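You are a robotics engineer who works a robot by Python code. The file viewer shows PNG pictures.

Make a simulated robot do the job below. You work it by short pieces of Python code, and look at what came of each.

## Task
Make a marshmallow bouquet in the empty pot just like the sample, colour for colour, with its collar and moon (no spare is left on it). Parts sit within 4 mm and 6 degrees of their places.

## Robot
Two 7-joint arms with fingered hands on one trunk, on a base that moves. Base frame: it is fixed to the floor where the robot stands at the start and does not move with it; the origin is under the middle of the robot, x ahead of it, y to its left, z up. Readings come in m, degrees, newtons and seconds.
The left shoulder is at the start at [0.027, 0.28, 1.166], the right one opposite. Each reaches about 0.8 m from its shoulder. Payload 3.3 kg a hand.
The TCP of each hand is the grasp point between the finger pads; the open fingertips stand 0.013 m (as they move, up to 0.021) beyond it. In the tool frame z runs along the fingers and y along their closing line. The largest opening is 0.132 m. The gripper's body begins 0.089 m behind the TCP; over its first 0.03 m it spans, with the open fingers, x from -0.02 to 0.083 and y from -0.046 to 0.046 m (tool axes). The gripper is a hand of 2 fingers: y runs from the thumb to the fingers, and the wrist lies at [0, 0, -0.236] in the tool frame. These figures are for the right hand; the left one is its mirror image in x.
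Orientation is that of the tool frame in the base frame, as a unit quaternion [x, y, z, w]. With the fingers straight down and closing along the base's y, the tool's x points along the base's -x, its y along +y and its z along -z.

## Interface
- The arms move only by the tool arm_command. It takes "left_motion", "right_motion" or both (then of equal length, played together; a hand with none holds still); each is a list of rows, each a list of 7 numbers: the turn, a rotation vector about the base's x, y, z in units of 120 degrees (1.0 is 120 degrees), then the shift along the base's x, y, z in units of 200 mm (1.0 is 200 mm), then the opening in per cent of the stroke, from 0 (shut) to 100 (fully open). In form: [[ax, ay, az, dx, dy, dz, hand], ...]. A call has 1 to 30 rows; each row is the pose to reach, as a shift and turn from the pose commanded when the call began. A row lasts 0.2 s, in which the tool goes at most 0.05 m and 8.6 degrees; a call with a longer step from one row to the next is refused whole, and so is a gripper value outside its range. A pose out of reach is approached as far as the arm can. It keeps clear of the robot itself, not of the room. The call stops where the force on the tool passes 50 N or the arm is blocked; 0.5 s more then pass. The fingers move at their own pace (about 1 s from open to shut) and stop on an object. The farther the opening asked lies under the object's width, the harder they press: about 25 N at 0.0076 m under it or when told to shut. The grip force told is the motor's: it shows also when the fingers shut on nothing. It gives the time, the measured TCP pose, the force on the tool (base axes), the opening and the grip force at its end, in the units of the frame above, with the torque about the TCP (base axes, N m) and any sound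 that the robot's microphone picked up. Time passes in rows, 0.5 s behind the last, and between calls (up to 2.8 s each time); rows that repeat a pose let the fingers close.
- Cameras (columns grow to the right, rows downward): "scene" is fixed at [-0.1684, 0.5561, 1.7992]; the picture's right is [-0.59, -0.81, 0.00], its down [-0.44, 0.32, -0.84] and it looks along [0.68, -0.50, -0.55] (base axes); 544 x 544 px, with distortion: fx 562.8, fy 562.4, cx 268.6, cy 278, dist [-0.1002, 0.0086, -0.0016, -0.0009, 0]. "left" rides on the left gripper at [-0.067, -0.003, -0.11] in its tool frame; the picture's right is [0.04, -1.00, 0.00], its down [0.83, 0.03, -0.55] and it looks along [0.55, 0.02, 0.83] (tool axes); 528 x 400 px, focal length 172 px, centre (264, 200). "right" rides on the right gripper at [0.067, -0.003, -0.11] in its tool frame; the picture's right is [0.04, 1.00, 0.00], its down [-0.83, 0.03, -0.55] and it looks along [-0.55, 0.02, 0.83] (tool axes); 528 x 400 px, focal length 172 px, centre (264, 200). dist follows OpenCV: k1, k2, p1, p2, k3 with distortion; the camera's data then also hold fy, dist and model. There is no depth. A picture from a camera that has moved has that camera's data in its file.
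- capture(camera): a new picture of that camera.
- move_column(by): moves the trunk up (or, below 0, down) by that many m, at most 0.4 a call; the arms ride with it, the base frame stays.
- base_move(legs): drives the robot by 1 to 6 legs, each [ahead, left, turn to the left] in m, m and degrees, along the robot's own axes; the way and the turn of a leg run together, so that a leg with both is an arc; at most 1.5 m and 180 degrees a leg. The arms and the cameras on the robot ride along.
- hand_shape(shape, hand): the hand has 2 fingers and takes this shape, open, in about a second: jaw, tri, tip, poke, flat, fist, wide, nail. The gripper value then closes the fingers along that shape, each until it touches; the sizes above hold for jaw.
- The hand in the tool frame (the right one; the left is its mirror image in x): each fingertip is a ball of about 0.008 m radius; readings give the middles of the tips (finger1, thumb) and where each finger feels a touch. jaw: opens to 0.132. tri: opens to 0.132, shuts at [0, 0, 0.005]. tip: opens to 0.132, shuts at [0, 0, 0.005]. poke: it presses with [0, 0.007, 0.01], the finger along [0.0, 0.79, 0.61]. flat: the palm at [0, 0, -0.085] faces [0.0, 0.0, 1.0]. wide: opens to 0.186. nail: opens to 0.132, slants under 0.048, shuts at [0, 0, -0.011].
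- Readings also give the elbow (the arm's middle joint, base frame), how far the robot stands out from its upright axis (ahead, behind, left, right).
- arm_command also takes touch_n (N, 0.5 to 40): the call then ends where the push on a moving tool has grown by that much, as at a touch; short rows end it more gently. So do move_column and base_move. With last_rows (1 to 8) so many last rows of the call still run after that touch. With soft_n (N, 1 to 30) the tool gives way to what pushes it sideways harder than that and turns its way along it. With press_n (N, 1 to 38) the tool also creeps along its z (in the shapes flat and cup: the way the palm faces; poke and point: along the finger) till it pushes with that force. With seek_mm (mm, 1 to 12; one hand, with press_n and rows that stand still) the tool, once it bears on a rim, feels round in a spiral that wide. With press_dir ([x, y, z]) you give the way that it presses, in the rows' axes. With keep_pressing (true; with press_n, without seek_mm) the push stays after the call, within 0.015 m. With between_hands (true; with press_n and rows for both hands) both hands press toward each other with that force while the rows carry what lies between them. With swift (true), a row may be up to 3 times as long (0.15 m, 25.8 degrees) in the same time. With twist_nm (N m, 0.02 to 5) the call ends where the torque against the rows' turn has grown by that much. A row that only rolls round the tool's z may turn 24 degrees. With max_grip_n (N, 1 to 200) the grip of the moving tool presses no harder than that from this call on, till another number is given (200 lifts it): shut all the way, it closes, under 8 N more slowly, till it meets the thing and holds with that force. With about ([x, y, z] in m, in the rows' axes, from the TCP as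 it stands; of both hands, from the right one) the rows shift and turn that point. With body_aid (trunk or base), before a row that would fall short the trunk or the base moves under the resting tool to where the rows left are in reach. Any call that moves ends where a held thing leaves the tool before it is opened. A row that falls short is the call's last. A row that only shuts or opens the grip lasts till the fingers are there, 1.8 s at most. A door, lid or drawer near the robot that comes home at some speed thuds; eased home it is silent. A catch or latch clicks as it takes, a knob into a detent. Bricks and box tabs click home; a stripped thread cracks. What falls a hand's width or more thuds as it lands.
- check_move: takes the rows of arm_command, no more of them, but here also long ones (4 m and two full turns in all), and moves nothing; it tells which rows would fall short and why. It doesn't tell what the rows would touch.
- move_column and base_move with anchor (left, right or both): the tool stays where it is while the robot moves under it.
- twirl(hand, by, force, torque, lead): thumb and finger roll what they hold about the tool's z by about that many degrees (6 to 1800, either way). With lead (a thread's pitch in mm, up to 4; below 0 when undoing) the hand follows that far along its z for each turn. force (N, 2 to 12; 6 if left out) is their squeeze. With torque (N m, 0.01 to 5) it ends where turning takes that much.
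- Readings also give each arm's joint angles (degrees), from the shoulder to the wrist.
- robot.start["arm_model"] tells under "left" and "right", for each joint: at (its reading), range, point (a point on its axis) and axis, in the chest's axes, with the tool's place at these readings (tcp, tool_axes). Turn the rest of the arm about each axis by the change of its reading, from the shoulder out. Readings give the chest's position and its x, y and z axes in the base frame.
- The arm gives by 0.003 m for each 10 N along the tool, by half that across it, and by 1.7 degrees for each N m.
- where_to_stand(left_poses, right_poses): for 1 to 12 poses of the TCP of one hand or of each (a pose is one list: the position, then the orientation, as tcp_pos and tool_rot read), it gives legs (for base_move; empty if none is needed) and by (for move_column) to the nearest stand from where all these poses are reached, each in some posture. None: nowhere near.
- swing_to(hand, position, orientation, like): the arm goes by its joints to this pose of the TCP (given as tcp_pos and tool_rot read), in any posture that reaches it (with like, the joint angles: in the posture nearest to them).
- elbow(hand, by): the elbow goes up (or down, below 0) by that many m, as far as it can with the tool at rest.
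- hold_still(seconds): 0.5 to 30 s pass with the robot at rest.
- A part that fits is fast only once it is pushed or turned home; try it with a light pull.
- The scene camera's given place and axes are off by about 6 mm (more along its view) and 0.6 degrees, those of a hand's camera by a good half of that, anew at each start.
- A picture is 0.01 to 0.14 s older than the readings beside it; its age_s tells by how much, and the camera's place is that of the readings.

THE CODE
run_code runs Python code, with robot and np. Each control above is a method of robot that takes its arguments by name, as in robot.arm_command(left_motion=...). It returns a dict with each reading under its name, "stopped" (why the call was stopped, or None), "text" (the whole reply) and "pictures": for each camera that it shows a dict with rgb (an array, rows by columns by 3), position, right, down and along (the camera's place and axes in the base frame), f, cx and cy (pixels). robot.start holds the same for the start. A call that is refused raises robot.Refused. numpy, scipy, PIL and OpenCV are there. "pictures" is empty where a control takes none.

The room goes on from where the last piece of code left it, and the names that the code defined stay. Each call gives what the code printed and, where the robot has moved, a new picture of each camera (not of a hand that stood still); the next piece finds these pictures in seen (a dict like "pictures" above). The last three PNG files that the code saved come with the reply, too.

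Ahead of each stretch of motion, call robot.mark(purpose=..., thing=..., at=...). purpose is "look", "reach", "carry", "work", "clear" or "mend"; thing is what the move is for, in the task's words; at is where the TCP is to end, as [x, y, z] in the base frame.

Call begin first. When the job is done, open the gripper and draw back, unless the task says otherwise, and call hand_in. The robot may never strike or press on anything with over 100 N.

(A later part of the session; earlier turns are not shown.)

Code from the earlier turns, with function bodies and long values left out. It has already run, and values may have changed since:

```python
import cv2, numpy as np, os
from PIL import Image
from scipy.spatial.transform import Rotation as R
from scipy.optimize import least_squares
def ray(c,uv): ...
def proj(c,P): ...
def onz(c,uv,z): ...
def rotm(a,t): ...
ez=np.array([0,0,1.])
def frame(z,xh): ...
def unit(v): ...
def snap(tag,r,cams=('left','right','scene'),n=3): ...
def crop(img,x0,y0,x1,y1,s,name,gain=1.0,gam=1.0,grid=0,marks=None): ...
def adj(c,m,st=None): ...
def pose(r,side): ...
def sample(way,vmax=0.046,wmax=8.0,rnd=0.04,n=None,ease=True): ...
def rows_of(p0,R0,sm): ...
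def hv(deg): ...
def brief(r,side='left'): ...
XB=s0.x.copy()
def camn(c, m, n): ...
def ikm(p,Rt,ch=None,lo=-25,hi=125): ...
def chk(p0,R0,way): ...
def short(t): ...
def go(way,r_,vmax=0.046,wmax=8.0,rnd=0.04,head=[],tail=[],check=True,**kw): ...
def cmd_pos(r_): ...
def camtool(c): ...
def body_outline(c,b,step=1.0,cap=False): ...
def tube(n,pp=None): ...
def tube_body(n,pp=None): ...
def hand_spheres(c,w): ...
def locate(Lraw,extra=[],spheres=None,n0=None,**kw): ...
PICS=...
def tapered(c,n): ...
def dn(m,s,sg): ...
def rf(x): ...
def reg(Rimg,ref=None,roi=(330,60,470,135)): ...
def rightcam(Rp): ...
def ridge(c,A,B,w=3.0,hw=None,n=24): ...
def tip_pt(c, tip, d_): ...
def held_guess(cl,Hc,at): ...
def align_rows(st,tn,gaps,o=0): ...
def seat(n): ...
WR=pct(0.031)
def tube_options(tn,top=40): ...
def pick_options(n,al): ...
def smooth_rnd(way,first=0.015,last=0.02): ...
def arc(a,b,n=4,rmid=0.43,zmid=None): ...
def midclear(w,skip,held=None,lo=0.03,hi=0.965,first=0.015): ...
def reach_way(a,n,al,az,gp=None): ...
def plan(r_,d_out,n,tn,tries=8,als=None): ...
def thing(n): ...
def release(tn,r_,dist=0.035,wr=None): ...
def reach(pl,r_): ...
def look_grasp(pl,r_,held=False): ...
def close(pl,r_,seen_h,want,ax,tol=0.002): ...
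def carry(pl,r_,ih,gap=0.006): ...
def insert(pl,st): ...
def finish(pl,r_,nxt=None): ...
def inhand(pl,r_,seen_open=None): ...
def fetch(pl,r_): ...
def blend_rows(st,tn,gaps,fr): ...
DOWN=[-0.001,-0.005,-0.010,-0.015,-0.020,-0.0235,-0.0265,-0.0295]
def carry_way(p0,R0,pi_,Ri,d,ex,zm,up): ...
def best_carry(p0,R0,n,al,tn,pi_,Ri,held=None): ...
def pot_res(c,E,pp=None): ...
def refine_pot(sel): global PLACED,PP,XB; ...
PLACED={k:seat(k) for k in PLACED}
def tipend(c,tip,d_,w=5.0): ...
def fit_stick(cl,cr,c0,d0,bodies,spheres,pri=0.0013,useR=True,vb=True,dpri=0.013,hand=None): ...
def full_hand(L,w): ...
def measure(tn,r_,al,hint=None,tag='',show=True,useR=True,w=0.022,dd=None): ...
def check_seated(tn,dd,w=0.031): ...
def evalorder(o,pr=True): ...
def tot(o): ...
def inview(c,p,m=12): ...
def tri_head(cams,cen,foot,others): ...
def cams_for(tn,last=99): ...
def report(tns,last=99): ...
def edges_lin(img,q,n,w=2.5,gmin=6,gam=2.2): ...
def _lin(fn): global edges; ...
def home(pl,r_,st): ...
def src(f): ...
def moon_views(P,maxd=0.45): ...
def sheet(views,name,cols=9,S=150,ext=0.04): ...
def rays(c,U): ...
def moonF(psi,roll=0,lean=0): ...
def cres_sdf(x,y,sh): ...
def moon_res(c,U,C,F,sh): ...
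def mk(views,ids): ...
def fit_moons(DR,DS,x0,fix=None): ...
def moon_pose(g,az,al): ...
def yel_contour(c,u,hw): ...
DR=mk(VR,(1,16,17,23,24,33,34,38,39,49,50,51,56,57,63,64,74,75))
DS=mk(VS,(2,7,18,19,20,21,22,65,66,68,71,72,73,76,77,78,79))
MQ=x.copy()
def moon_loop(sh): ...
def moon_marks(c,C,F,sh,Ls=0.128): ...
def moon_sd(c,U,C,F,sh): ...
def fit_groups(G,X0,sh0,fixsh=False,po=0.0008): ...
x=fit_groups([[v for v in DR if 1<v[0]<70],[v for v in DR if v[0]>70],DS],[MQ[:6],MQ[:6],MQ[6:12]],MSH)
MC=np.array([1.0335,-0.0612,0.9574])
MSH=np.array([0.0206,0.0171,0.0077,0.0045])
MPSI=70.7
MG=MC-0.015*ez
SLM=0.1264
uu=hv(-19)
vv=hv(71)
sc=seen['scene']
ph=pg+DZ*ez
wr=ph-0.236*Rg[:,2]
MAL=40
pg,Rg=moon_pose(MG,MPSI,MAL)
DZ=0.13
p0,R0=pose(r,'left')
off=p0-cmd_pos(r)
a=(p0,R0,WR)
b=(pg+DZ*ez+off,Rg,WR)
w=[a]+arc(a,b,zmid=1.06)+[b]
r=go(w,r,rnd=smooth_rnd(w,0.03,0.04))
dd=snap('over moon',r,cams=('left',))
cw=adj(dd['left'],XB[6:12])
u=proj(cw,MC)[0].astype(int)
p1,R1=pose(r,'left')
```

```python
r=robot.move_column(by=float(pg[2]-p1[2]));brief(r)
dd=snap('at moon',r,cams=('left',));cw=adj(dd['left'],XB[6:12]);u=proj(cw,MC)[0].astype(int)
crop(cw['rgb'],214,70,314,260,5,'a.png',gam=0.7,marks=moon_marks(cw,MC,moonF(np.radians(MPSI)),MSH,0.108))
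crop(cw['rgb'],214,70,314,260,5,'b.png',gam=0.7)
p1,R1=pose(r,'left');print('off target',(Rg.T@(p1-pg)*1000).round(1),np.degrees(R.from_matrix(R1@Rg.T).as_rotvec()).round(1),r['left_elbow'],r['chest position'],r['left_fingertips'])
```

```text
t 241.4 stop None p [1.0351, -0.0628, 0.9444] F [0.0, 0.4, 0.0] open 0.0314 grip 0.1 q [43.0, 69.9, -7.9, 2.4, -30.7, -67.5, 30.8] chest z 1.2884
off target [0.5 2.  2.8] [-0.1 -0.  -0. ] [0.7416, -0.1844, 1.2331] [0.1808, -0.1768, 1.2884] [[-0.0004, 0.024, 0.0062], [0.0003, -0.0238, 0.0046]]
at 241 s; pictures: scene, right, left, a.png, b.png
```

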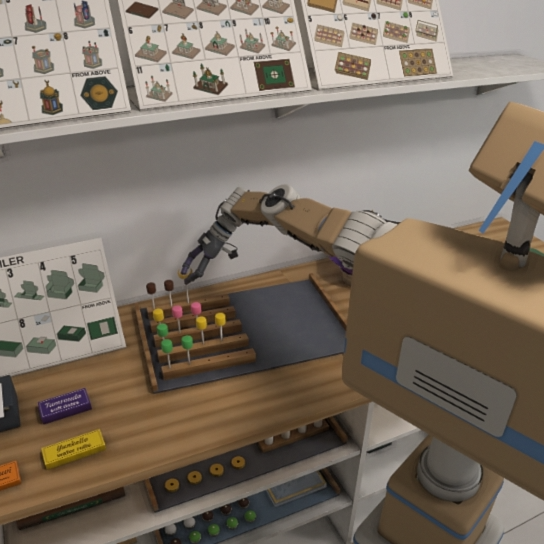

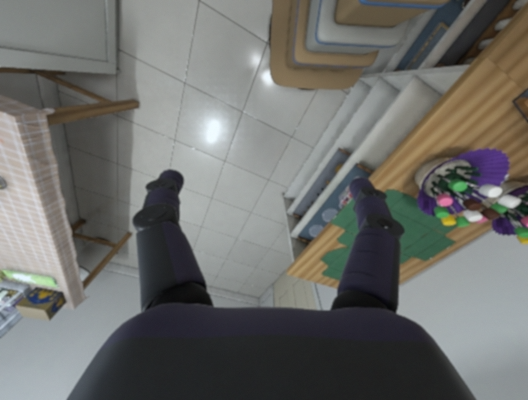

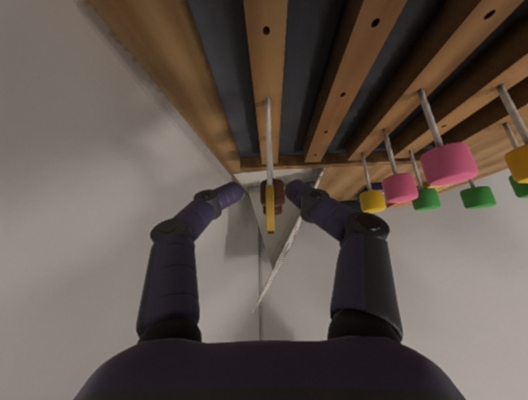

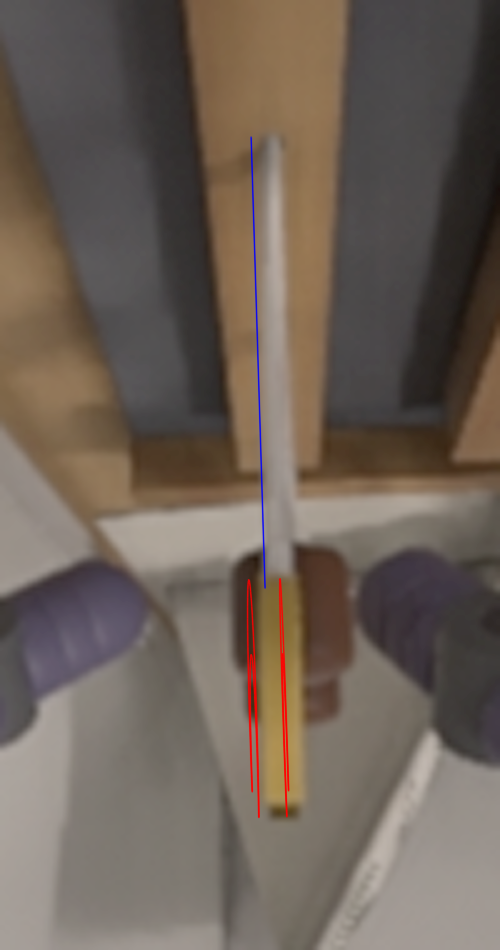

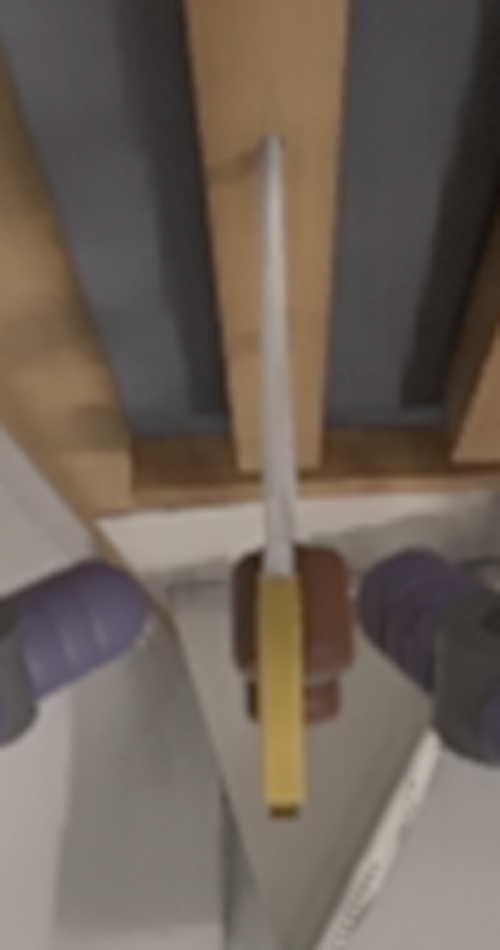

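```python
p0,R0=pose(r,'left');tg=p0+0.8*(R0@np.array([0,-0.0042,0])+0.0018*ez)
rows=rows_of(p0,R0,[(tg,R0,WR),(tg,R0,0)]);print(robot.check_move(left_motion=rows)['text'].split('\n')[0])
r=robot.arm_command(left_motion=rows,max_grip_n=8);brief(r)
dd=snap('held moon',r,cams=('left',));cw=adj(dd['left'],XB[6:12])
A=crop(cw['rgb'],214,70,314,260,5,None,gam=0.7,marks=moon_marks(cw,MC,moonF(np.radians(MPSI)),MSH,0.108))
B=crop(cw['rgb'],214,70,314,260,5,None,gam=0.7);Image.fromarray(np.hstack([A,B])).save('a.png')
p1,R1=pose(r,'left');print('off target',(Rg.T@(p1-pg)*1000).round(1),np.degrees(R.from_matrix(R1@Rg.T).as_rotvec()).round(1),r['left_fingertips'])
```

```text
every row is in reach
t 243.8 stop None p [1.0296, -0.0651, 0.9464] F [0.0, -0.2, -0.3] open 0.0011 grip 7.5 q [44.6, 70.7, -12.5, 2.1, -37.5, -65.8, 37.4] chest z 1.2883
   left_touch [[-0.0002, 0.0028, 0.0046], [0.0, -0.0021, 0.0038]]
   left joints allow a turn about the tool's z of [210.0, -130.0]
off target [-1.2 -2.4 -1.3] [-0.2  0.  -0.1] [[0.0005, 0.0084, 0.005], [0.0009, -0.0087, 0.004]]
at 244 s; pictures: scene, left, a.png
```

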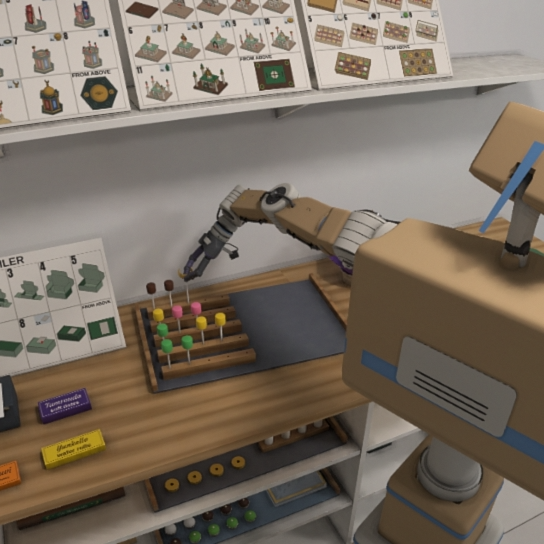

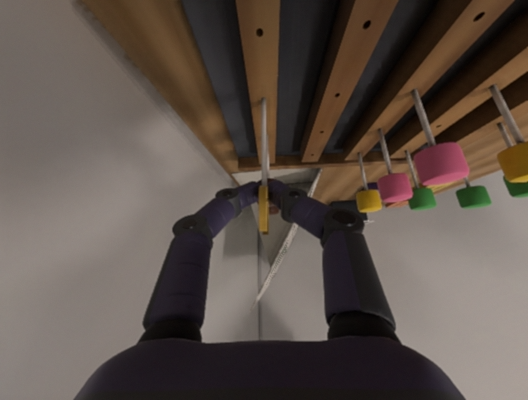

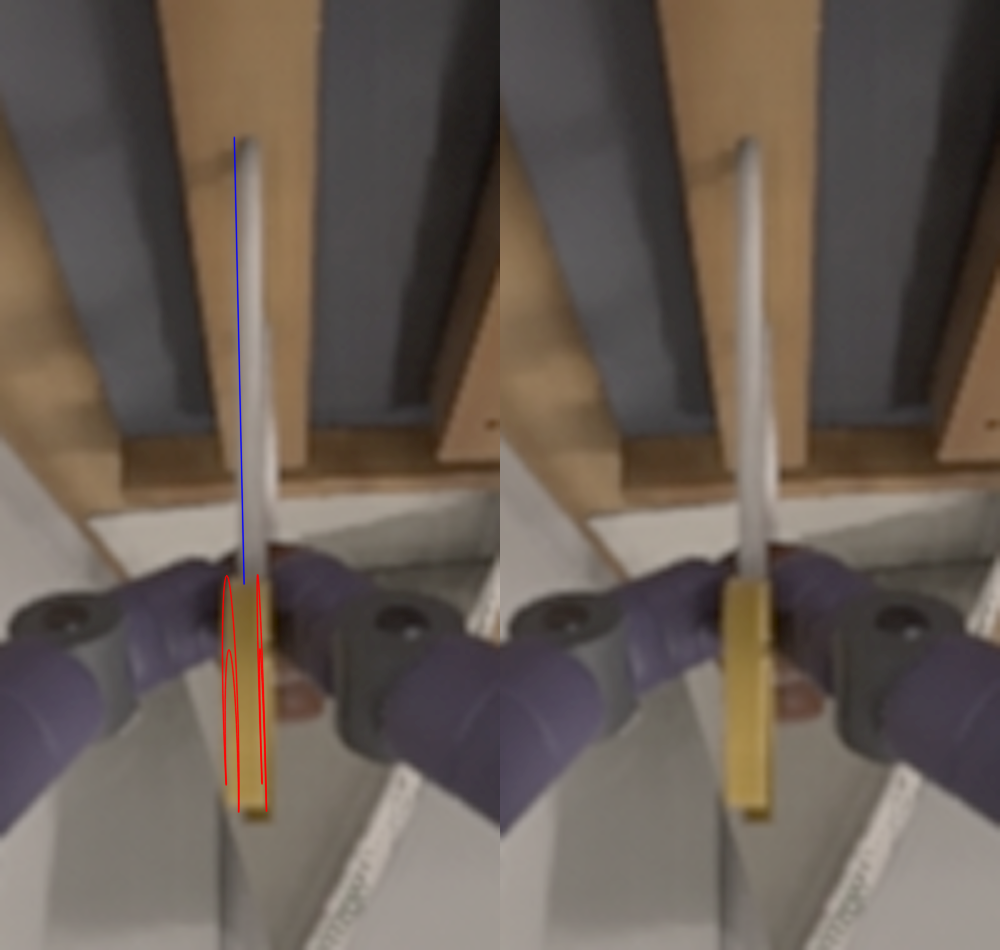

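```python
m,d=tube('c');robot.mark(purpose='carry',thing='moon',at=(m+(SLM-0.015-0.025+0.004)*ez).tolist())
r=robot.move_column(by=0.1325);brief(r)
dd=snap('lifted moon',r,cams=('left','scene'));ct=adj(camtool(dd['left']),XB[6:12])
Ct=Rg.T@(MC-pg);Ftm=Rg.T@moonF(np.radians(MPSI))
A=crop(ct['rgb'],214,60,314,260,5,None,gam=0.7,marks=moon_marks(ct,Ct,Ftm,MSH,SLM))
B=crop(ct['rgb'],214,60,314,260,5,None,gam=0.7);Image.fromarray(np.hstack([A,B])).save('a.png')
crop(dd['scene']['rgb'],150,200,230,310,8,'b.png');print(r['chest position'],r['left_elbow'])
```

```text
t 246.0 stop None p [1.0288, -0.0636, 1.0774] F [0.3, 0.5, -0.7] open 0.0011 grip 8.6 q [43.9, 70.5, -12.2, 2.3, -37.6, -66.0, 37.7] chest z 1.4215
   left_touch [[-0.0007, 0.0027, 0.0049], [0.0001, -0.0016, 0.0055]]
[0.1798, -0.1762, 1.4215] [0.7391, -0.1832, 1.3684]
at 246 s; pictures: scene, right, left, a.png, b.png
```

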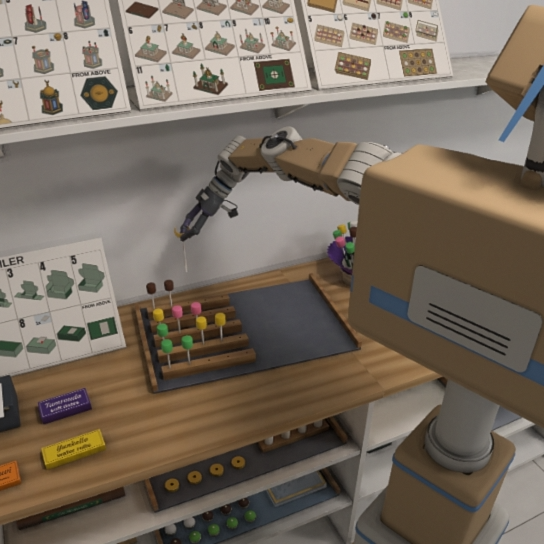

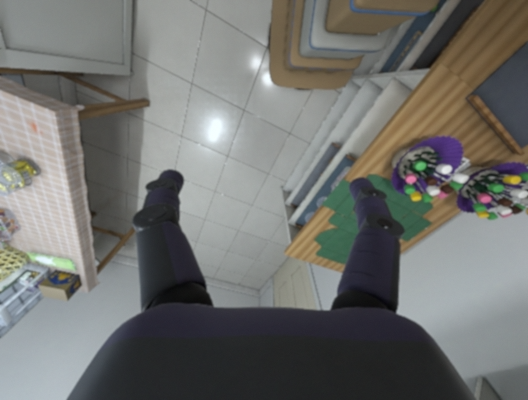

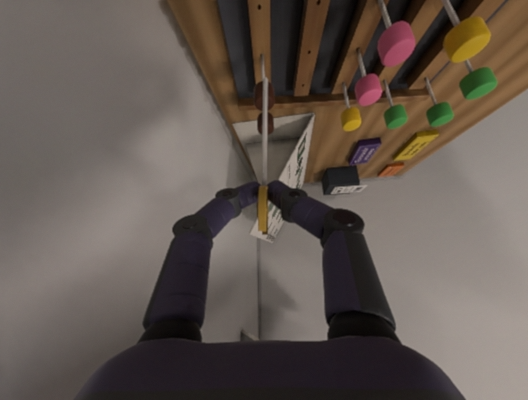

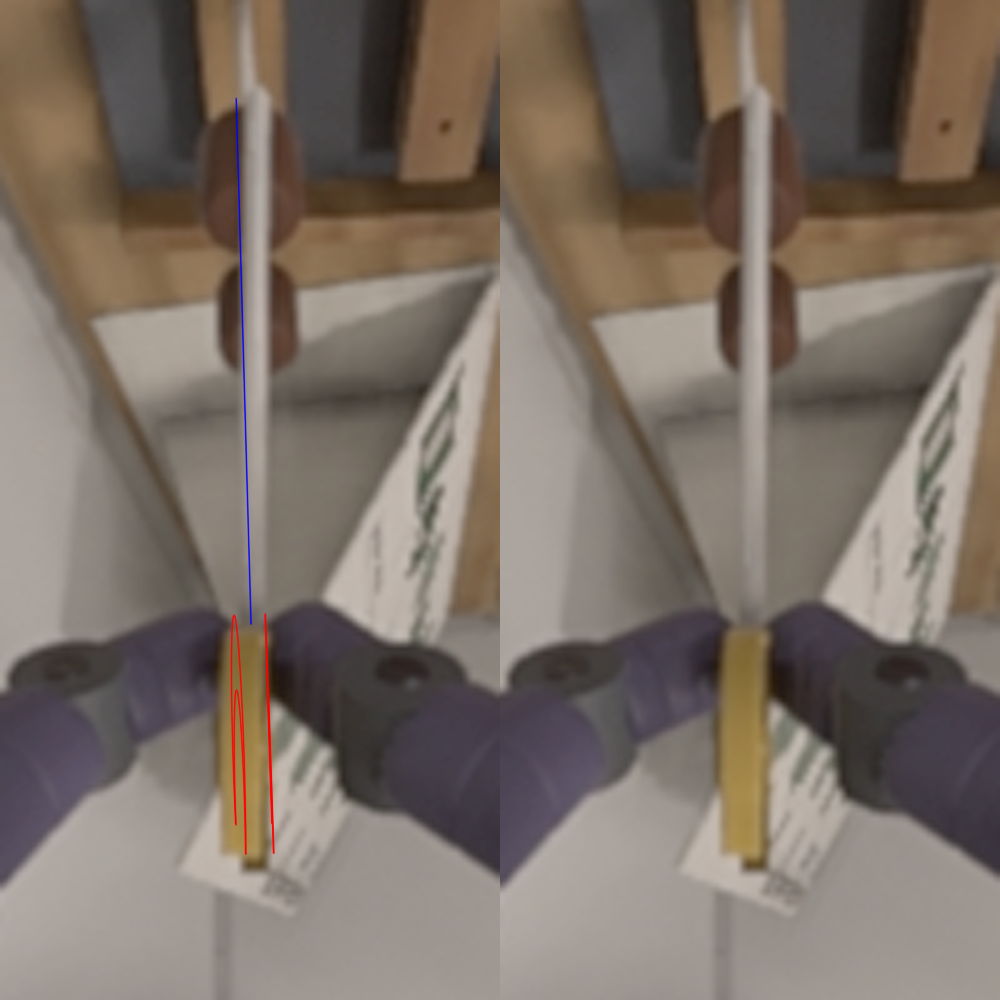

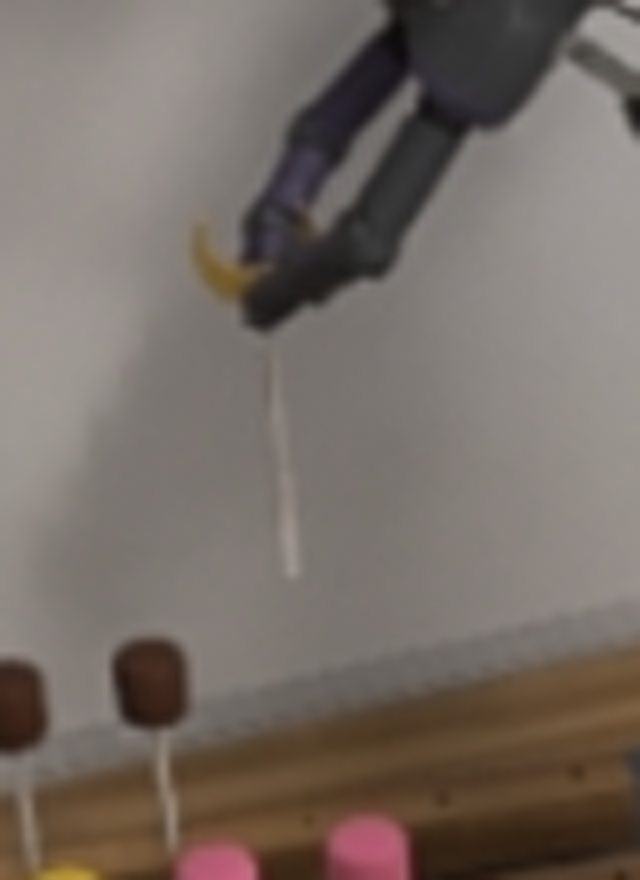

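```python
def moon_pts(sh):
    lp=moon_loop(sh);t=np.linspace(0,len(lp)-1,400);lp=np.c_[np.interp(t,np.arange(len(lp)),lp[:,0]),np.interp(t,np.arange(len(lp)),lp[:,1])]
    return [np.c_[lp,np.full(len(lp),h*sh[3])] for h in (-.5,.5)]
def row_ext(c,C,F,sh,ys):
    o=np.full((len(ys),2),np.nan);Q=[proj(c,C+P@F.T) for P in moon_pts(sh)]
    for j,y in enumerate(ys):
        xs_=[]
        for q in Q:
            a=q[:-1,1]-y;b=q[1:,1]-y;k=a*b<0;xs_+=list(q[:-1,0][k]+(q[1:,0][k]-q[:-1,0][k])*a[k]/(a[k]-b[k]))
        if xs_: o[j]=min(xs_),max(xs_)
    return o,np.vstack(Q)
def yel_rows(c,x0,x1,ys):
    im=c['rgb'].astype(float);o=[]
    for y in ys:
        v=im[y,x0:x1];Y=(v[:,0]+v[:,1])/2-v[:,2];xx=np.arange(0,len(Y)-1,0.05);Yi=np.interp(xx,np.arange(len(Y)),Y);j=np.argmax(Yi);lo=np.percentile(Y,25);h=(Yi[j]+lo)/2
        a=j
        while a>0 and Yi[a]>h: a-=1
        b=j
        while b<len(Yi)-1 and Yi[b]>h: b+=1
        o.append((x0+xx[a],x0+xx[b],Yi[j]-lo))
    return np.array(o)
def moon_inhand(L,C0,F0,tipuv=None,extra=None,show='a.png',smax=None):
    ct=adj(camtool(L),XB[6:12]);x=np.zeros(7)
    def st(x): return C0+x[:3],F0@R.from_rotvec(x[3:6]).as_matrix()
    ys=np.arange(190,229);E=yel_rows(ct,250,280,ys)
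    col=ct['rgb'][170:245,260:267].astype(float).mean(1);Y=(col[:,0]+col[:,1])/2-col[:,2];yy=np.arange(0,74,.05);Yi=np.interp(yy,np.arange(75),Y);k=np.where(Yi>(np.median(Y[22:55])+np.percentile(Y,10))/2)[0];ytop,ybot=170+yy[k[0]],170+yy[k[-1]]
    for it,w in enumerate((5,2.5,1.5)):
        C,F=st(x);dn=F[:,1];P,e,nn,sc=ridge(ct,C-0.035*dn,C-(smax or SLM-0.008)*dn,w=w,n=30);k=sc>5;s=(C-P)@dn
        te=tipend(ct,C-SLM*dn,dn,w=w) if tipuv is None else (np.array(tipuv,float),unit(proj(ct,C-SLM*dn)[0]-proj(ct,C)[0]),99)
        def f(x):
            C,F=st(x);dn=F[:,1];ex,Q=row_ext(ct,C,F,MSH,ys);o=[np.nan_to_num(np.arcsinh((ex+[-x[6],x[6]]-E[:,:2])/0.3)).ravel()*0.3,np.arcsinh(((proj(ct,C-s[k,None]*dn)-e[k])*nn[k]).sum(1)/0.25)*0.5,[(Q[:,1].min()-ytop)/0.7,(Q[:,1].max()-1.5-ybot)/1.0]]
            if te[2]>0 and smax is None: o.append([(proj(ct,tip_pt(ct,C-SLM*dn,dn))[0]-te[0])@te[1]/0.4])
            o+=[x[:3]/0.0015,x[3:6]/[0.08,0.08,0.04],[x[6]/0.5]]
            if extra: o.append(extra(C,F))
            return np.concatenate(o)
        q=least_squares(lambda z:f((z-1)*[.001,.001,.001,.01,.01,.01,.3]),x/[.001,.001,.001,.01,.01,.01,.3]+1,diff_step=1e-2);x=(q.x-1)*[.001,.001,.001,.01,.01,.01,.3]
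    C,F=st(x);print('  moon moved in hand by',(x[:3]*1000).round(1),'lean,yaw,roll',np.degrees(x[3:6]).round(1),'bias %.2f'%x[6],'n',k.sum(),'tip',te[0].round(1),round(te[2]),'top/bot',ytop,ybot,'rms %.2f'%q.fun.std())
    if show:
        mk_=moon_marks(ct,C,F,MSH,SLM)+[(proj(ct,tip_pt(ct,C-SLM*F[:,1],F[:,1])),(255,0,0))]
        Image.fromarray(np.hstack([crop(ct['rgb'],224,55,304,245,5,None,gam=0.7,marks=mm) for mm in (None,mk_)])).save(show)
    return C,F
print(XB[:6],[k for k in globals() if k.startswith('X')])
Lm=dd['left'];Cm,Fm=moon_inhand(Lm,Ct,Ftm)
p1,R1=pose(r,'left');cs=adj(dd['scene'],XB[:6]);Cw=p1+R1@Cm;Fw=R1@Fm
crop(cs['rgb'],150,200,230,310,8,'b.png',marks=moon_marks(cs,Cw,Fw,MSH,SLM));print(Cm,Fm[:,1],Fw.round(3))
```

```text
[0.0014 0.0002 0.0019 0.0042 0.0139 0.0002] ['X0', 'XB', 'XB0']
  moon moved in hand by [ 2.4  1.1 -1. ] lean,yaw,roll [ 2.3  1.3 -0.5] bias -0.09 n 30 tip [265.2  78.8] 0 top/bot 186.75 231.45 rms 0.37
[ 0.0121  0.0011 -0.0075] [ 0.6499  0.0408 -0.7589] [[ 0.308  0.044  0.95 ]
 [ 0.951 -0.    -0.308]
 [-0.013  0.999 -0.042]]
at 246 s; pictures: a.png, b.png
```

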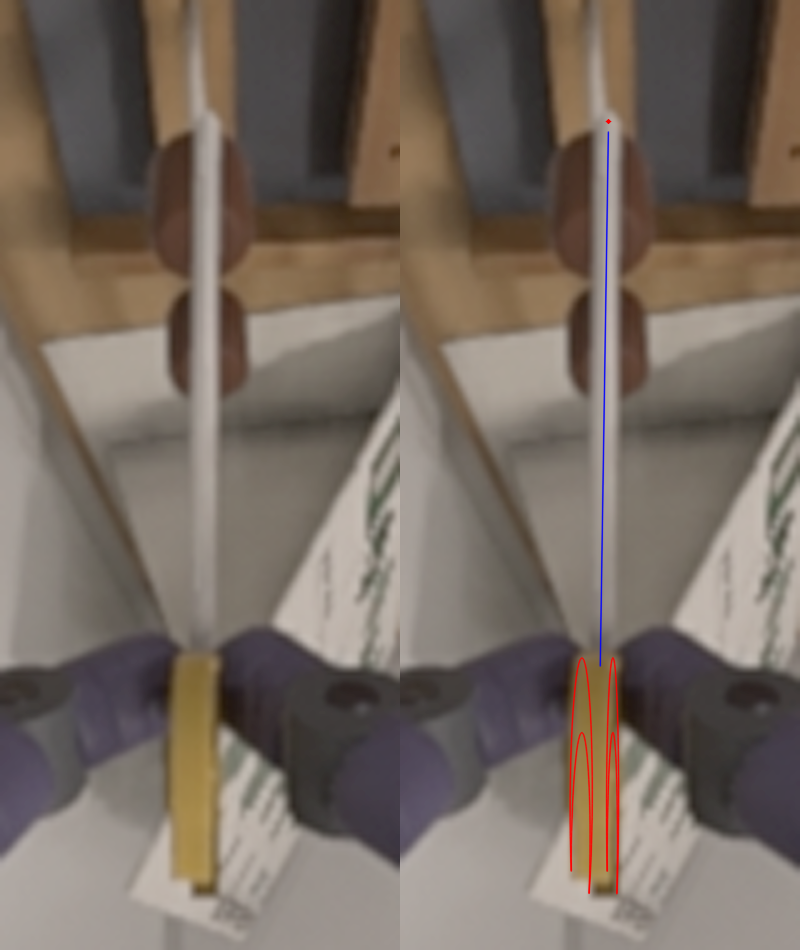

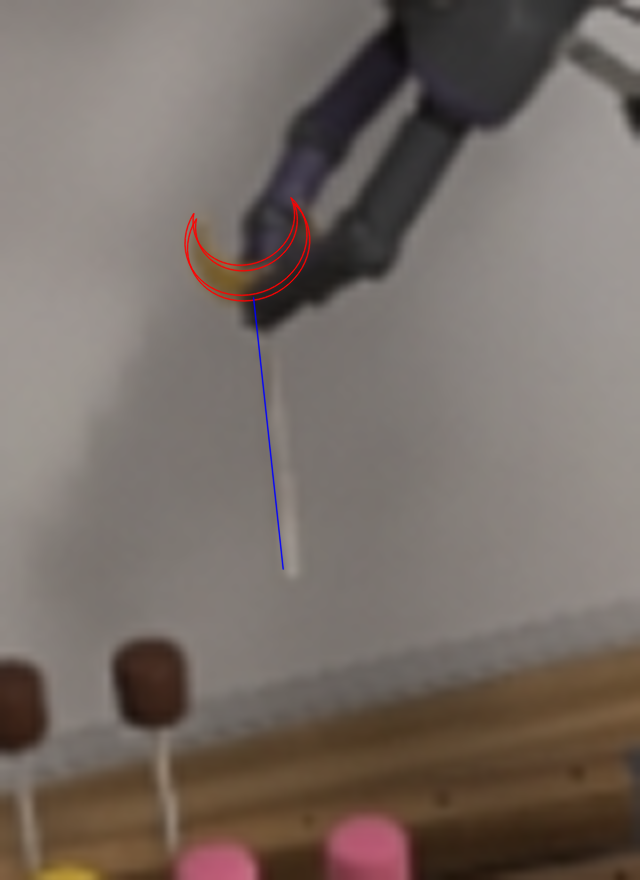

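```python
SLM=0.127;Cm,Fm=moon_inhand(Lm,Ct,Ftm,tipuv=(265.0,77.4),show=None)
MOONR=None;m,d=tube('c');FT=moonF(np.radians(78.8-180));Ri=FT@Fm.T;gap=0.013
pi_=m+(SLM+gap)*ez-Ri@Cm-0.0015*FT[:,0]
held=np.array([[*(Cm-s*Fm[:,1]),0.002] for s in np.linspace(0.02,SLM,14)]+[[*Cm,0.022]])
p0,R0=pose(r,'left');off=p0-cmd_pos(r);print(off.round(4),pi_.round(4))
for up,back,zm in ((0.03,0.0,1.12),(0.05,0.0,1.14),(0.06,0.0,1.15),(0.02,0.06,1.10),(0.03,0.05,1.10),(0.02,0.08,1.10)):
    a=(p0,R0,0);c=(pi_+up*ez-back*FT[:,0],Ri,0);w=[a]+arc(a,c,zmid=zm)+[c]+([(pi_+0.015*ez-0.01*FT[:,0],Ri,0)] if back else [])+[(pi_,Ri,0)]
    print(up,back,midclear(w,('c',),held,lo=0.02,hi=1.0,first=0.04),short(chk(p0,R0,w[1:]+[(pi_-0.04*ez,Ri,0)])),len(sample(w,rnd=smooth_rnd(w,0.04))))
```

```text
moon moved in hand by [ 2.4  1.1 -1.1] lean,yaw,roll [ 2.4  1.3 -0.9] bias -0.09 n 30 tip [265.   77.4] 99 top/bot 186.75 231.45 rms 0.37
[-0.0003 -0.0002 -0.0009] [ 0.5613 -0.5726  1.078 ]
0.03 0.0 [(-11.4, 'i0', 0.92), (5.3, 'i0s', 0.92), (20.2, 'i10', 0.95)] ok 24
0.05 0.0 [(0.7, 'i0', 0.91), (21.5, 'i4', 1.0), (23.0, 'i10', 1.0)] 6,7/body/0.028 24
0.06 0.0 [(10.5, 'i0', 0.9), (21.5, 'i4', 1.0), (23.0, 'i10', 1.0)] 6,7/body/0.028 25
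0.02 0.06 [(17.3, 'i0', 0.98), (17.3, 'i4', 0.98), (24.3, 'i10', 1.0)] ok 25
0.03 0.05 [(17.3, 'i0', 0.97), (17.3, 'i4', 0.97), (23.5, 'i10', 1.0)] ok 25
0.02 0.08 [(17.4, 'i0', 0.98), (17.4, 'i4', 0.98), (24.1, 'i10', 1.0)] ok 25
at 246 s; pictures: scene
```

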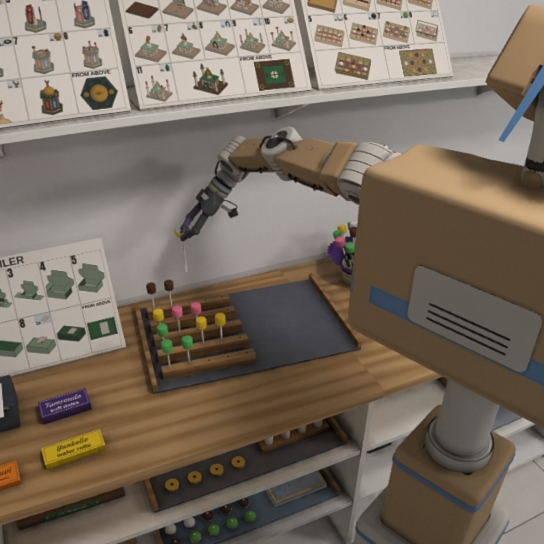

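```python
a=(p0,R0,0);c=(pi_+0.02*ez-0.08*FT[:,0],Ri,0);w=[a]+arc(a,c,zmid=1.10)+[c,(pi_+0.015*ez-0.01*FT[:,0],Ri,0),(pi_,Ri,0)]
w=[w[0]]+[(p+off,Rm,o) for p,Rm,o in w[1:]]
robot.mark(purpose='carry',thing='moon',at=(pi_-0.038*ez).tolist())
r=go(w,r,rnd=smooth_rnd(w,0.04))
def measure_moon(r_,Cm,Fm,tag='',smax=None,tipuv=None):
    dd=snap(tag+' moon',r_,cams=('left','right'));L=dd['left'];return fit_at_pot(L,Cm,Fm,smax,tipuv)
def fit_at_pot(L,Cm,Fm,smax=None,tipuv=None):
    C,F=moon_inhand(L,Cm,Fm,show=None,smax=smax,tipuv=tipuv);cl0=adj(L,XB[6:12]);c0,d0,Rw,pw=held_guess(cl0,C,-F[:,1]);sp=hand_spheres(L,0.002)
    ex=[(c0,d0,0.022,0.022,0),(c0-d0*SLM/2,d0,0.005,SLM/2+0.003,0)];n,E=locate(L,ex,sp);cl=camn(L,XB[6:12],n);c_,d_,Rw,pw=held_guess(cl,C,-F[:,1]);Fw=Rw@F
    m,d=tube('c');tip=c_-SLM*d_;lat=(tip-m)*[1,1,0];Ft=frame(d,Rw[:,1])
    print('  pot edges',sum(len(e[3]) for e in E),'med %.2f'%np.median(np.abs(pot_res(cl,E))),'n',(n*1000).round(1),'gap %.1f'%((tip-m)[2]*1000),'lat(side,fore)',((Ft.T@lat)[:2]*1000).round(1),'tilt',np.degrees(Ft.T@d_)[:2].round(1),'yaw %.1f'%(np.degrees(np.arctan2(Fw[1,0],Fw[0,0]))%180))
    mk_=moon_marks(cl,c_,Fw,MSH,SLM-0.01)+[(body_outline(cl,tube_body('c'),cap=True)[1],(255,255,0),'l'),(proj(cl,tip_pt(cl,tip,d_)),(255,0,0))]
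    Image.fromarray(np.hstack([crop(L['rgb'],219,45,309,245,5,None,gam=0.65,marks=mm) for mm in (None,mk_)])).save('a.png')
    return dict(C=C,F=F,c=c_,d=d_,Fw=Fw,pw=pw,Rw=Rw,gap=(tip-m)[2],lat=lat,cl=cl,L=L,pic=dict(L=L,ex=ex,sp=sp,collar=True,pl=dict(PLACED),n=n))
sm_=measure_moon(r,Cm,Fm)
```

```text
25 rows t 251.7 stop None p [0.5588, -0.572, 1.0786] F [0.1, -0.3, 0.0] open 0.0008 grip 8.0 q [63.0, 67.2, -84.2, 113.3, -32.5, -24.3, 5.2] chest z 1.4215
   left_touch [[0.0001, 0.0035, 0.0048], [0.0003, -0.0015, 0.0041]]
   left joints allow a turn about the tool's z of [180.0, -170.0]
  moon moved in hand by [ 0.   0.7 -0.2] lean,yaw,roll [-0.4 -0.7  0.2] bias 0.09 n 20 tip [263.6  78. ] 19 top/bot 186.3 232.1 rms 0.50
  pot edges 432 med 0.33 n [ 0.9 -0.3 -0.5 -0.8 -1.1  1.7] gap 13.8 lat(side,fore) [3.2 0.7] tilt [-0.4 -0.4] yaw 78.0
at 252 s; pictures: scene, left, a.png
```

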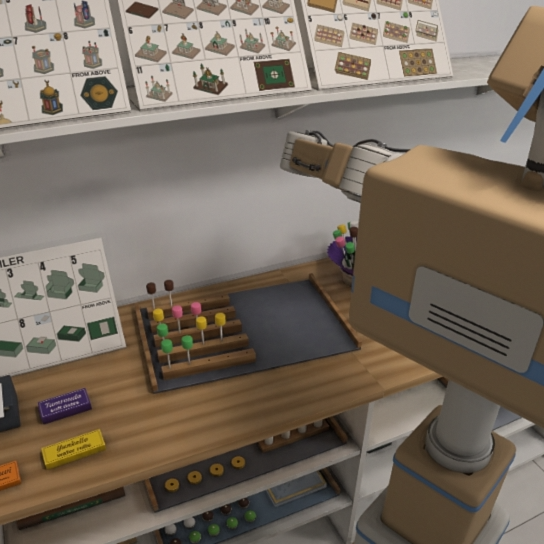

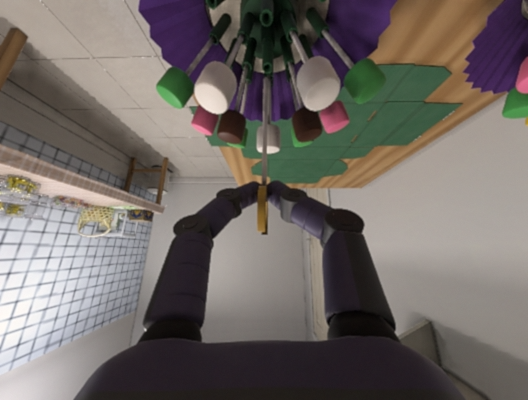

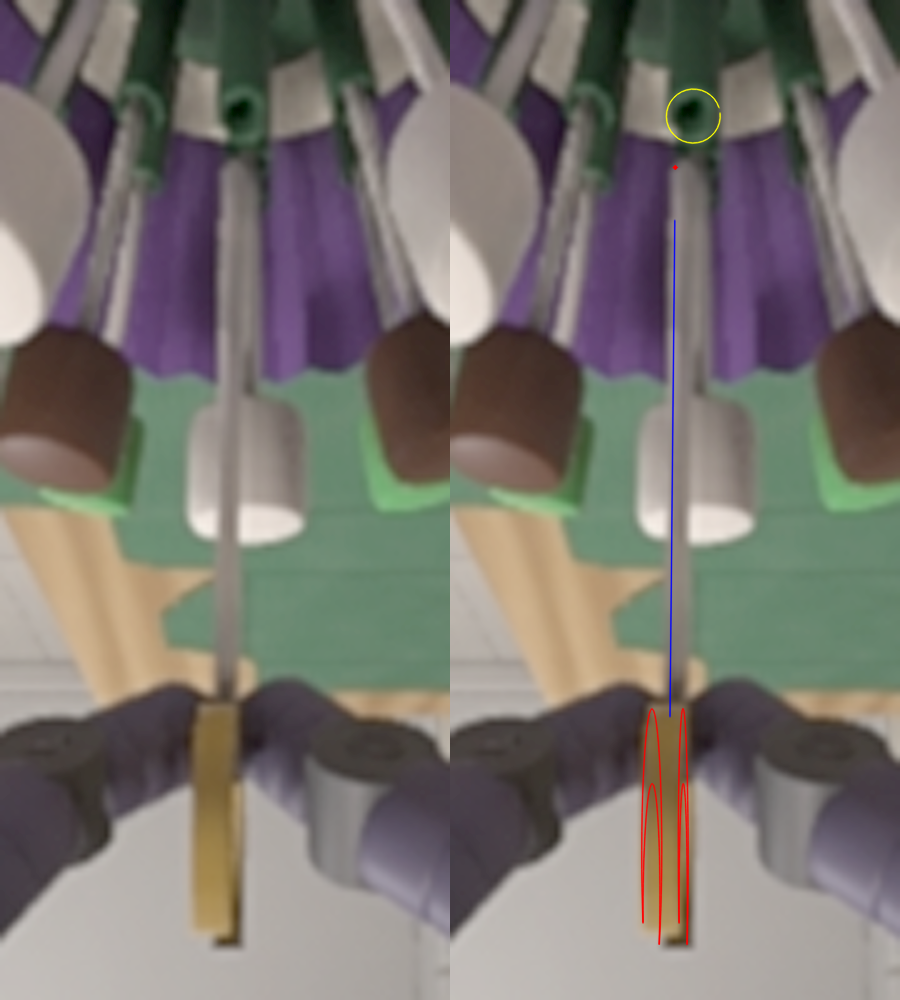

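```python
_ridge=ridge
def manual_ridge(pts):
    pts=np.array(pts,float);co=np.polyfit(pts[:,1],pts[:,0],1)
    def rg(c,A,B,w=3.0,hw=None,n=24):
        P=A+np.linspace(0,1,n)[:,None]*(B-A);q=proj(c,P);return P,np.c_[np.polyval(co,q[:,1]),q[:,1]],np.tile([1.,0],(n,1)),np.full(n,9.)
    return rg
im=sm_['L']['rgb'].astype(float)
for y in (80,84,135,140,145,160,170,178): print(y,im[y,258:273].mean(1).round().astype(int))
ridge=manual_ridge([(264.2,182.6),(264.4,140.6),(264.8,77.2)])
try: sm_=fit_at_pot(sm_['L'],Cm,Fm,tipuv=(264.8,77.3))
finally: ridge=_ridge
print('cmd-true',(frame(ez,sm_['Rw'][:,1]).T@(cmd_pos(r)-sm_['pw'])*1000).round(1))
```

```text
80 [43 41 35 32 41 69 83 76 68 65 56 46 32 24 27]
84 [44 37 33 31 40 71 95 86 74 69 69 65 51 32 31]
135 [134 129 123 119 114 100  92  91  97 116 120 113 108 107 102]
140 [148 140 136 134 128 102  91  92 102 125 130 123 117 116 112]
145 [173 164 160 153 138 104  91  92 109 146 154 146 140 136 131]
160 [133 125 116 104  98  97  96  96  95  83  74  77  79  80  79]
170 [83 83 83 84 85 86 84 84 84 80 75 80 83 82 83]
178 [141 141 135 115  84  71  75  77  97 126 131 119  92  81  82]
  moon moved in hand by [-0.   0.4 -0.3] lean,yaw,roll [ 0.2  0.3 -0. ] bias -0.20 n 30 tip [264.8  77.3] 99 top/bot 186.3 232.1 rms 0.42
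  pot edges 423 med 0.33 n [ 0.9 -0.3 -0.4 -0.7 -1.1  1.7] gap 13.9 lat(side,fore) [1.6 0. ] tilt [ 0.2 -0.2] yaw 79.0
cmd-true [-1.6 -0.9 -0.5]
at 252 s; pictures: scene, a.png
```

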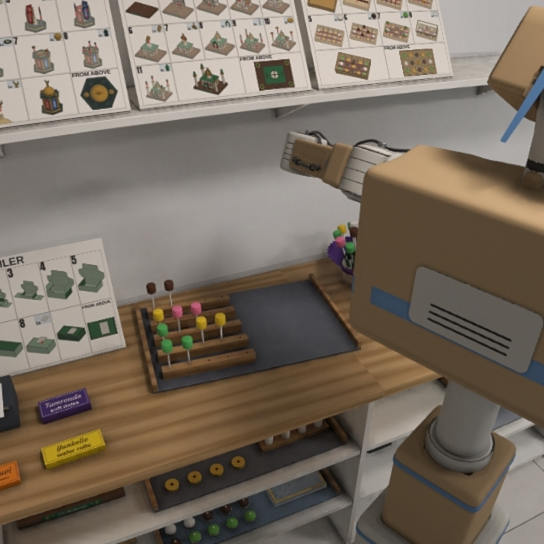

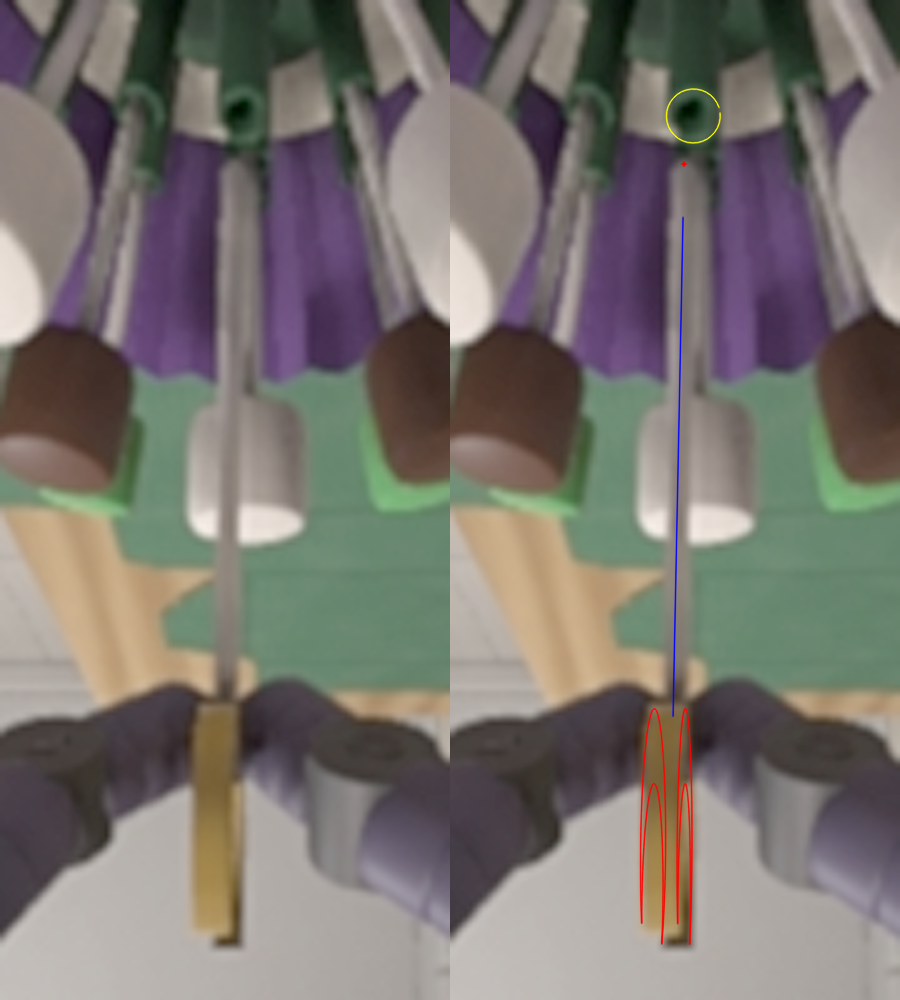

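```python
S=sm_;Ft=frame(ez,S['Rw'][:,1]);corr=Ft@np.array([-0.0009,0.0002,0]);g0=S['gap'];gs=[0.35*0.003+0.65*g0,0.7*0.003+0.3*g0,0.003]+DOWN;fr=[0.6,0.95]+[1]*9
tip=S['c']-SLM*S['d'];o=[]
for g_,f_ in zip(gs,fr):
    dR=rotm(ez,np.radians(-1.2*f_));o.append((tip+(g_-g0)*ez+f_*corr+dR@(S['pw']-tip),dR,0))
rows=rows_of(S['pw'],np.eye(3),o);print(np.round(rows[-1],4))
robot.mark(purpose='work',thing='moon',at=(S['pw']-(g0+0.025)*ez).tolist())
r=robot.arm_command(left_motion=rows,touch_n=3);print(len(rows),r['stopped']);brief(r)
sm2=measure_moon(r,S['C'],S['F'],'in',smax=0.06)
```

```text
[ 0.      0.     -0.01    0.0046 -0.0021 -0.2168  0.    ]
11 stopped in row 11 (left hand): the force on the tool changed by as much as was asked; the commanded pose now lies on the row's line, as far along as the tool got
t 254.5 stop stopped in row 11 (left hand): the force on the tool changed by as much as was asked; the commanded pose now lies on the row's line, as far along as the tool got p [0.5614, -0.5733, 1.0401] F [0.0, -0.8, 0.6] open 0.0024 grip 7.9 q [57.5, 64.9, -85.7, 107.6, -24.9, -22.6, -1.6] chest z 1.4214
   left_touch [[-0.0006, 0.003, 0.004], [0.0, -0.0024, 0.0038]]
   left joints allow a turn about the tool's z of [180.0, -180.0]
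   stopped in row 11 (left hand) the force on the tool changed by as much as was asked; the commanded pose now lies on the row's line, as far along as the tool got
  moon moved in hand by [ 0.3 -0.1 -0.4] lean,yaw,roll [-0.3 -2.   0.6] bias 0.12 n 16 tip [264.8  79.1] 0 top/bot 186.95 233.1 rms 0.27
  pot edges 544 med 0.39 n [-0.2 -0.1 -0.1 -0.6 -0.4  0.3] gap -24.9 lat(side,fore) [0.4 1.7] tilt [-0.2 -0.7] yaw 76.1
at 255 s; pictures: scene, left, a.png
```

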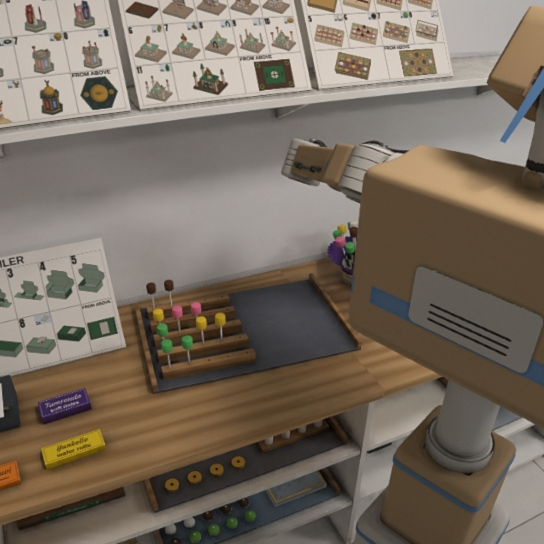

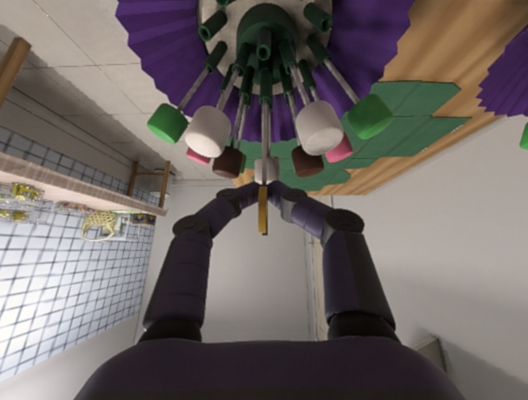

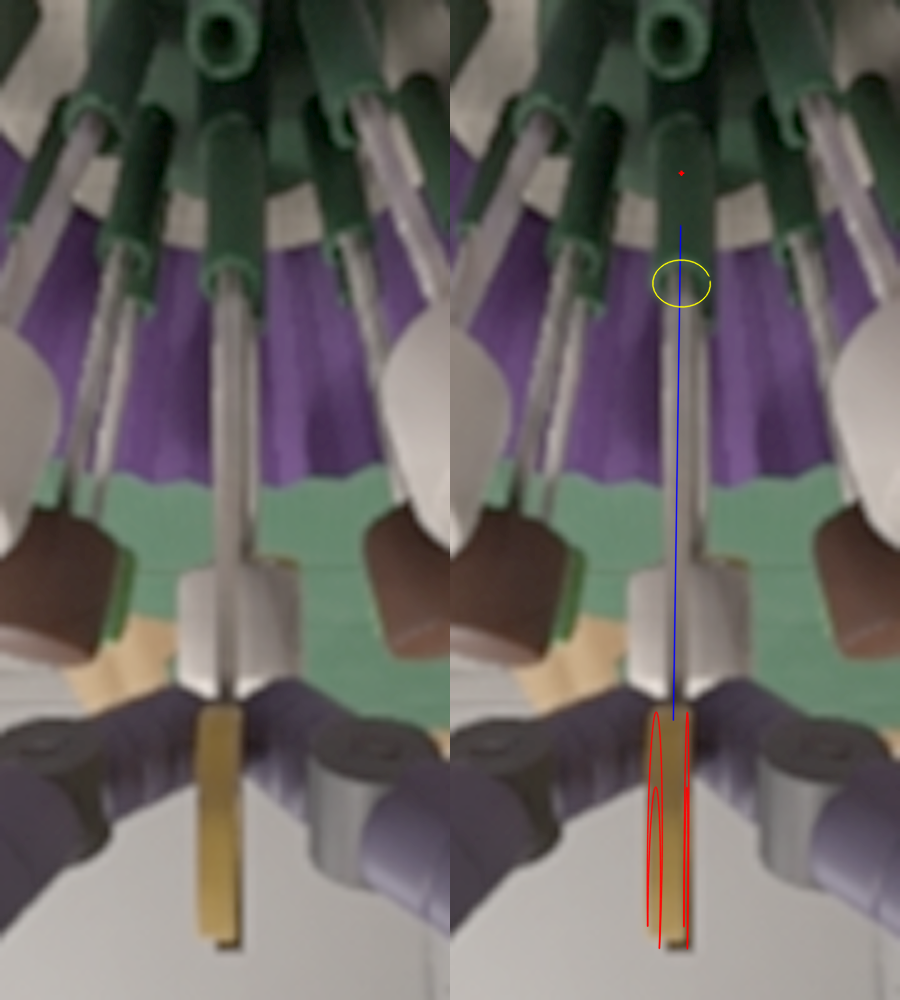

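```python
p0,R0=pose(r,'left');bk=-R0[:,2]*0.06;robot.mark(purpose='clear',thing='moon',at=(p0+bk).tolist())
r=robot.arm_command(left_motion=rows_of(p0,R0,[(p0,R0,WR)]+[(p0+s*bk,R0,WR) for s in (0.2,0.6,1)]));brief(r)
PLACED['c']=(tube('c')[0]+(SLM-0.025)*ez,ez)
dd=snap('released moon',r,cams=('left','right'));L=dd['left'];sp=hand_spheres(L,0.031);n,E=locate(L,[],sp);cl=camn(L,XB[6:12],n);print(n.round(4))
mk_=moon_marks(cl,PLACED['c'][0],moonF(np.radians(78.8)),MSH,SLM-0.025)+[(body_outline(cl,tube_body('c'),cap=True)[1],(255,255,0),'l')]
Image.fromarray(np.hstack([crop(L['rgb'],219,45,309,215,6,None,gam=0.65,marks=mm) for mm in (None,mk_)])).save('a.png')
PICS.append(dict(L=L,ex=[],sp=sp,collar=True,pl=dict(PLACED),n=n))
```

```text
t 257.2 stop None p [0.5765, -0.5348, 1.0844] F [-0.2, -0.2, -0.3] open 0.0329 grip 0.1 q [60.1, 75.6, -83.1, 119.2, -30.3, -21.9, 2.5] chest z 1.4215
   left joints allow a turn about the tool's z of [170.0, -170.0]
[-0.0001 -0.0006  0.0005 -0.0014 -0.0002  0.001 ]
at 257 s; pictures: scene, left, a.png
```

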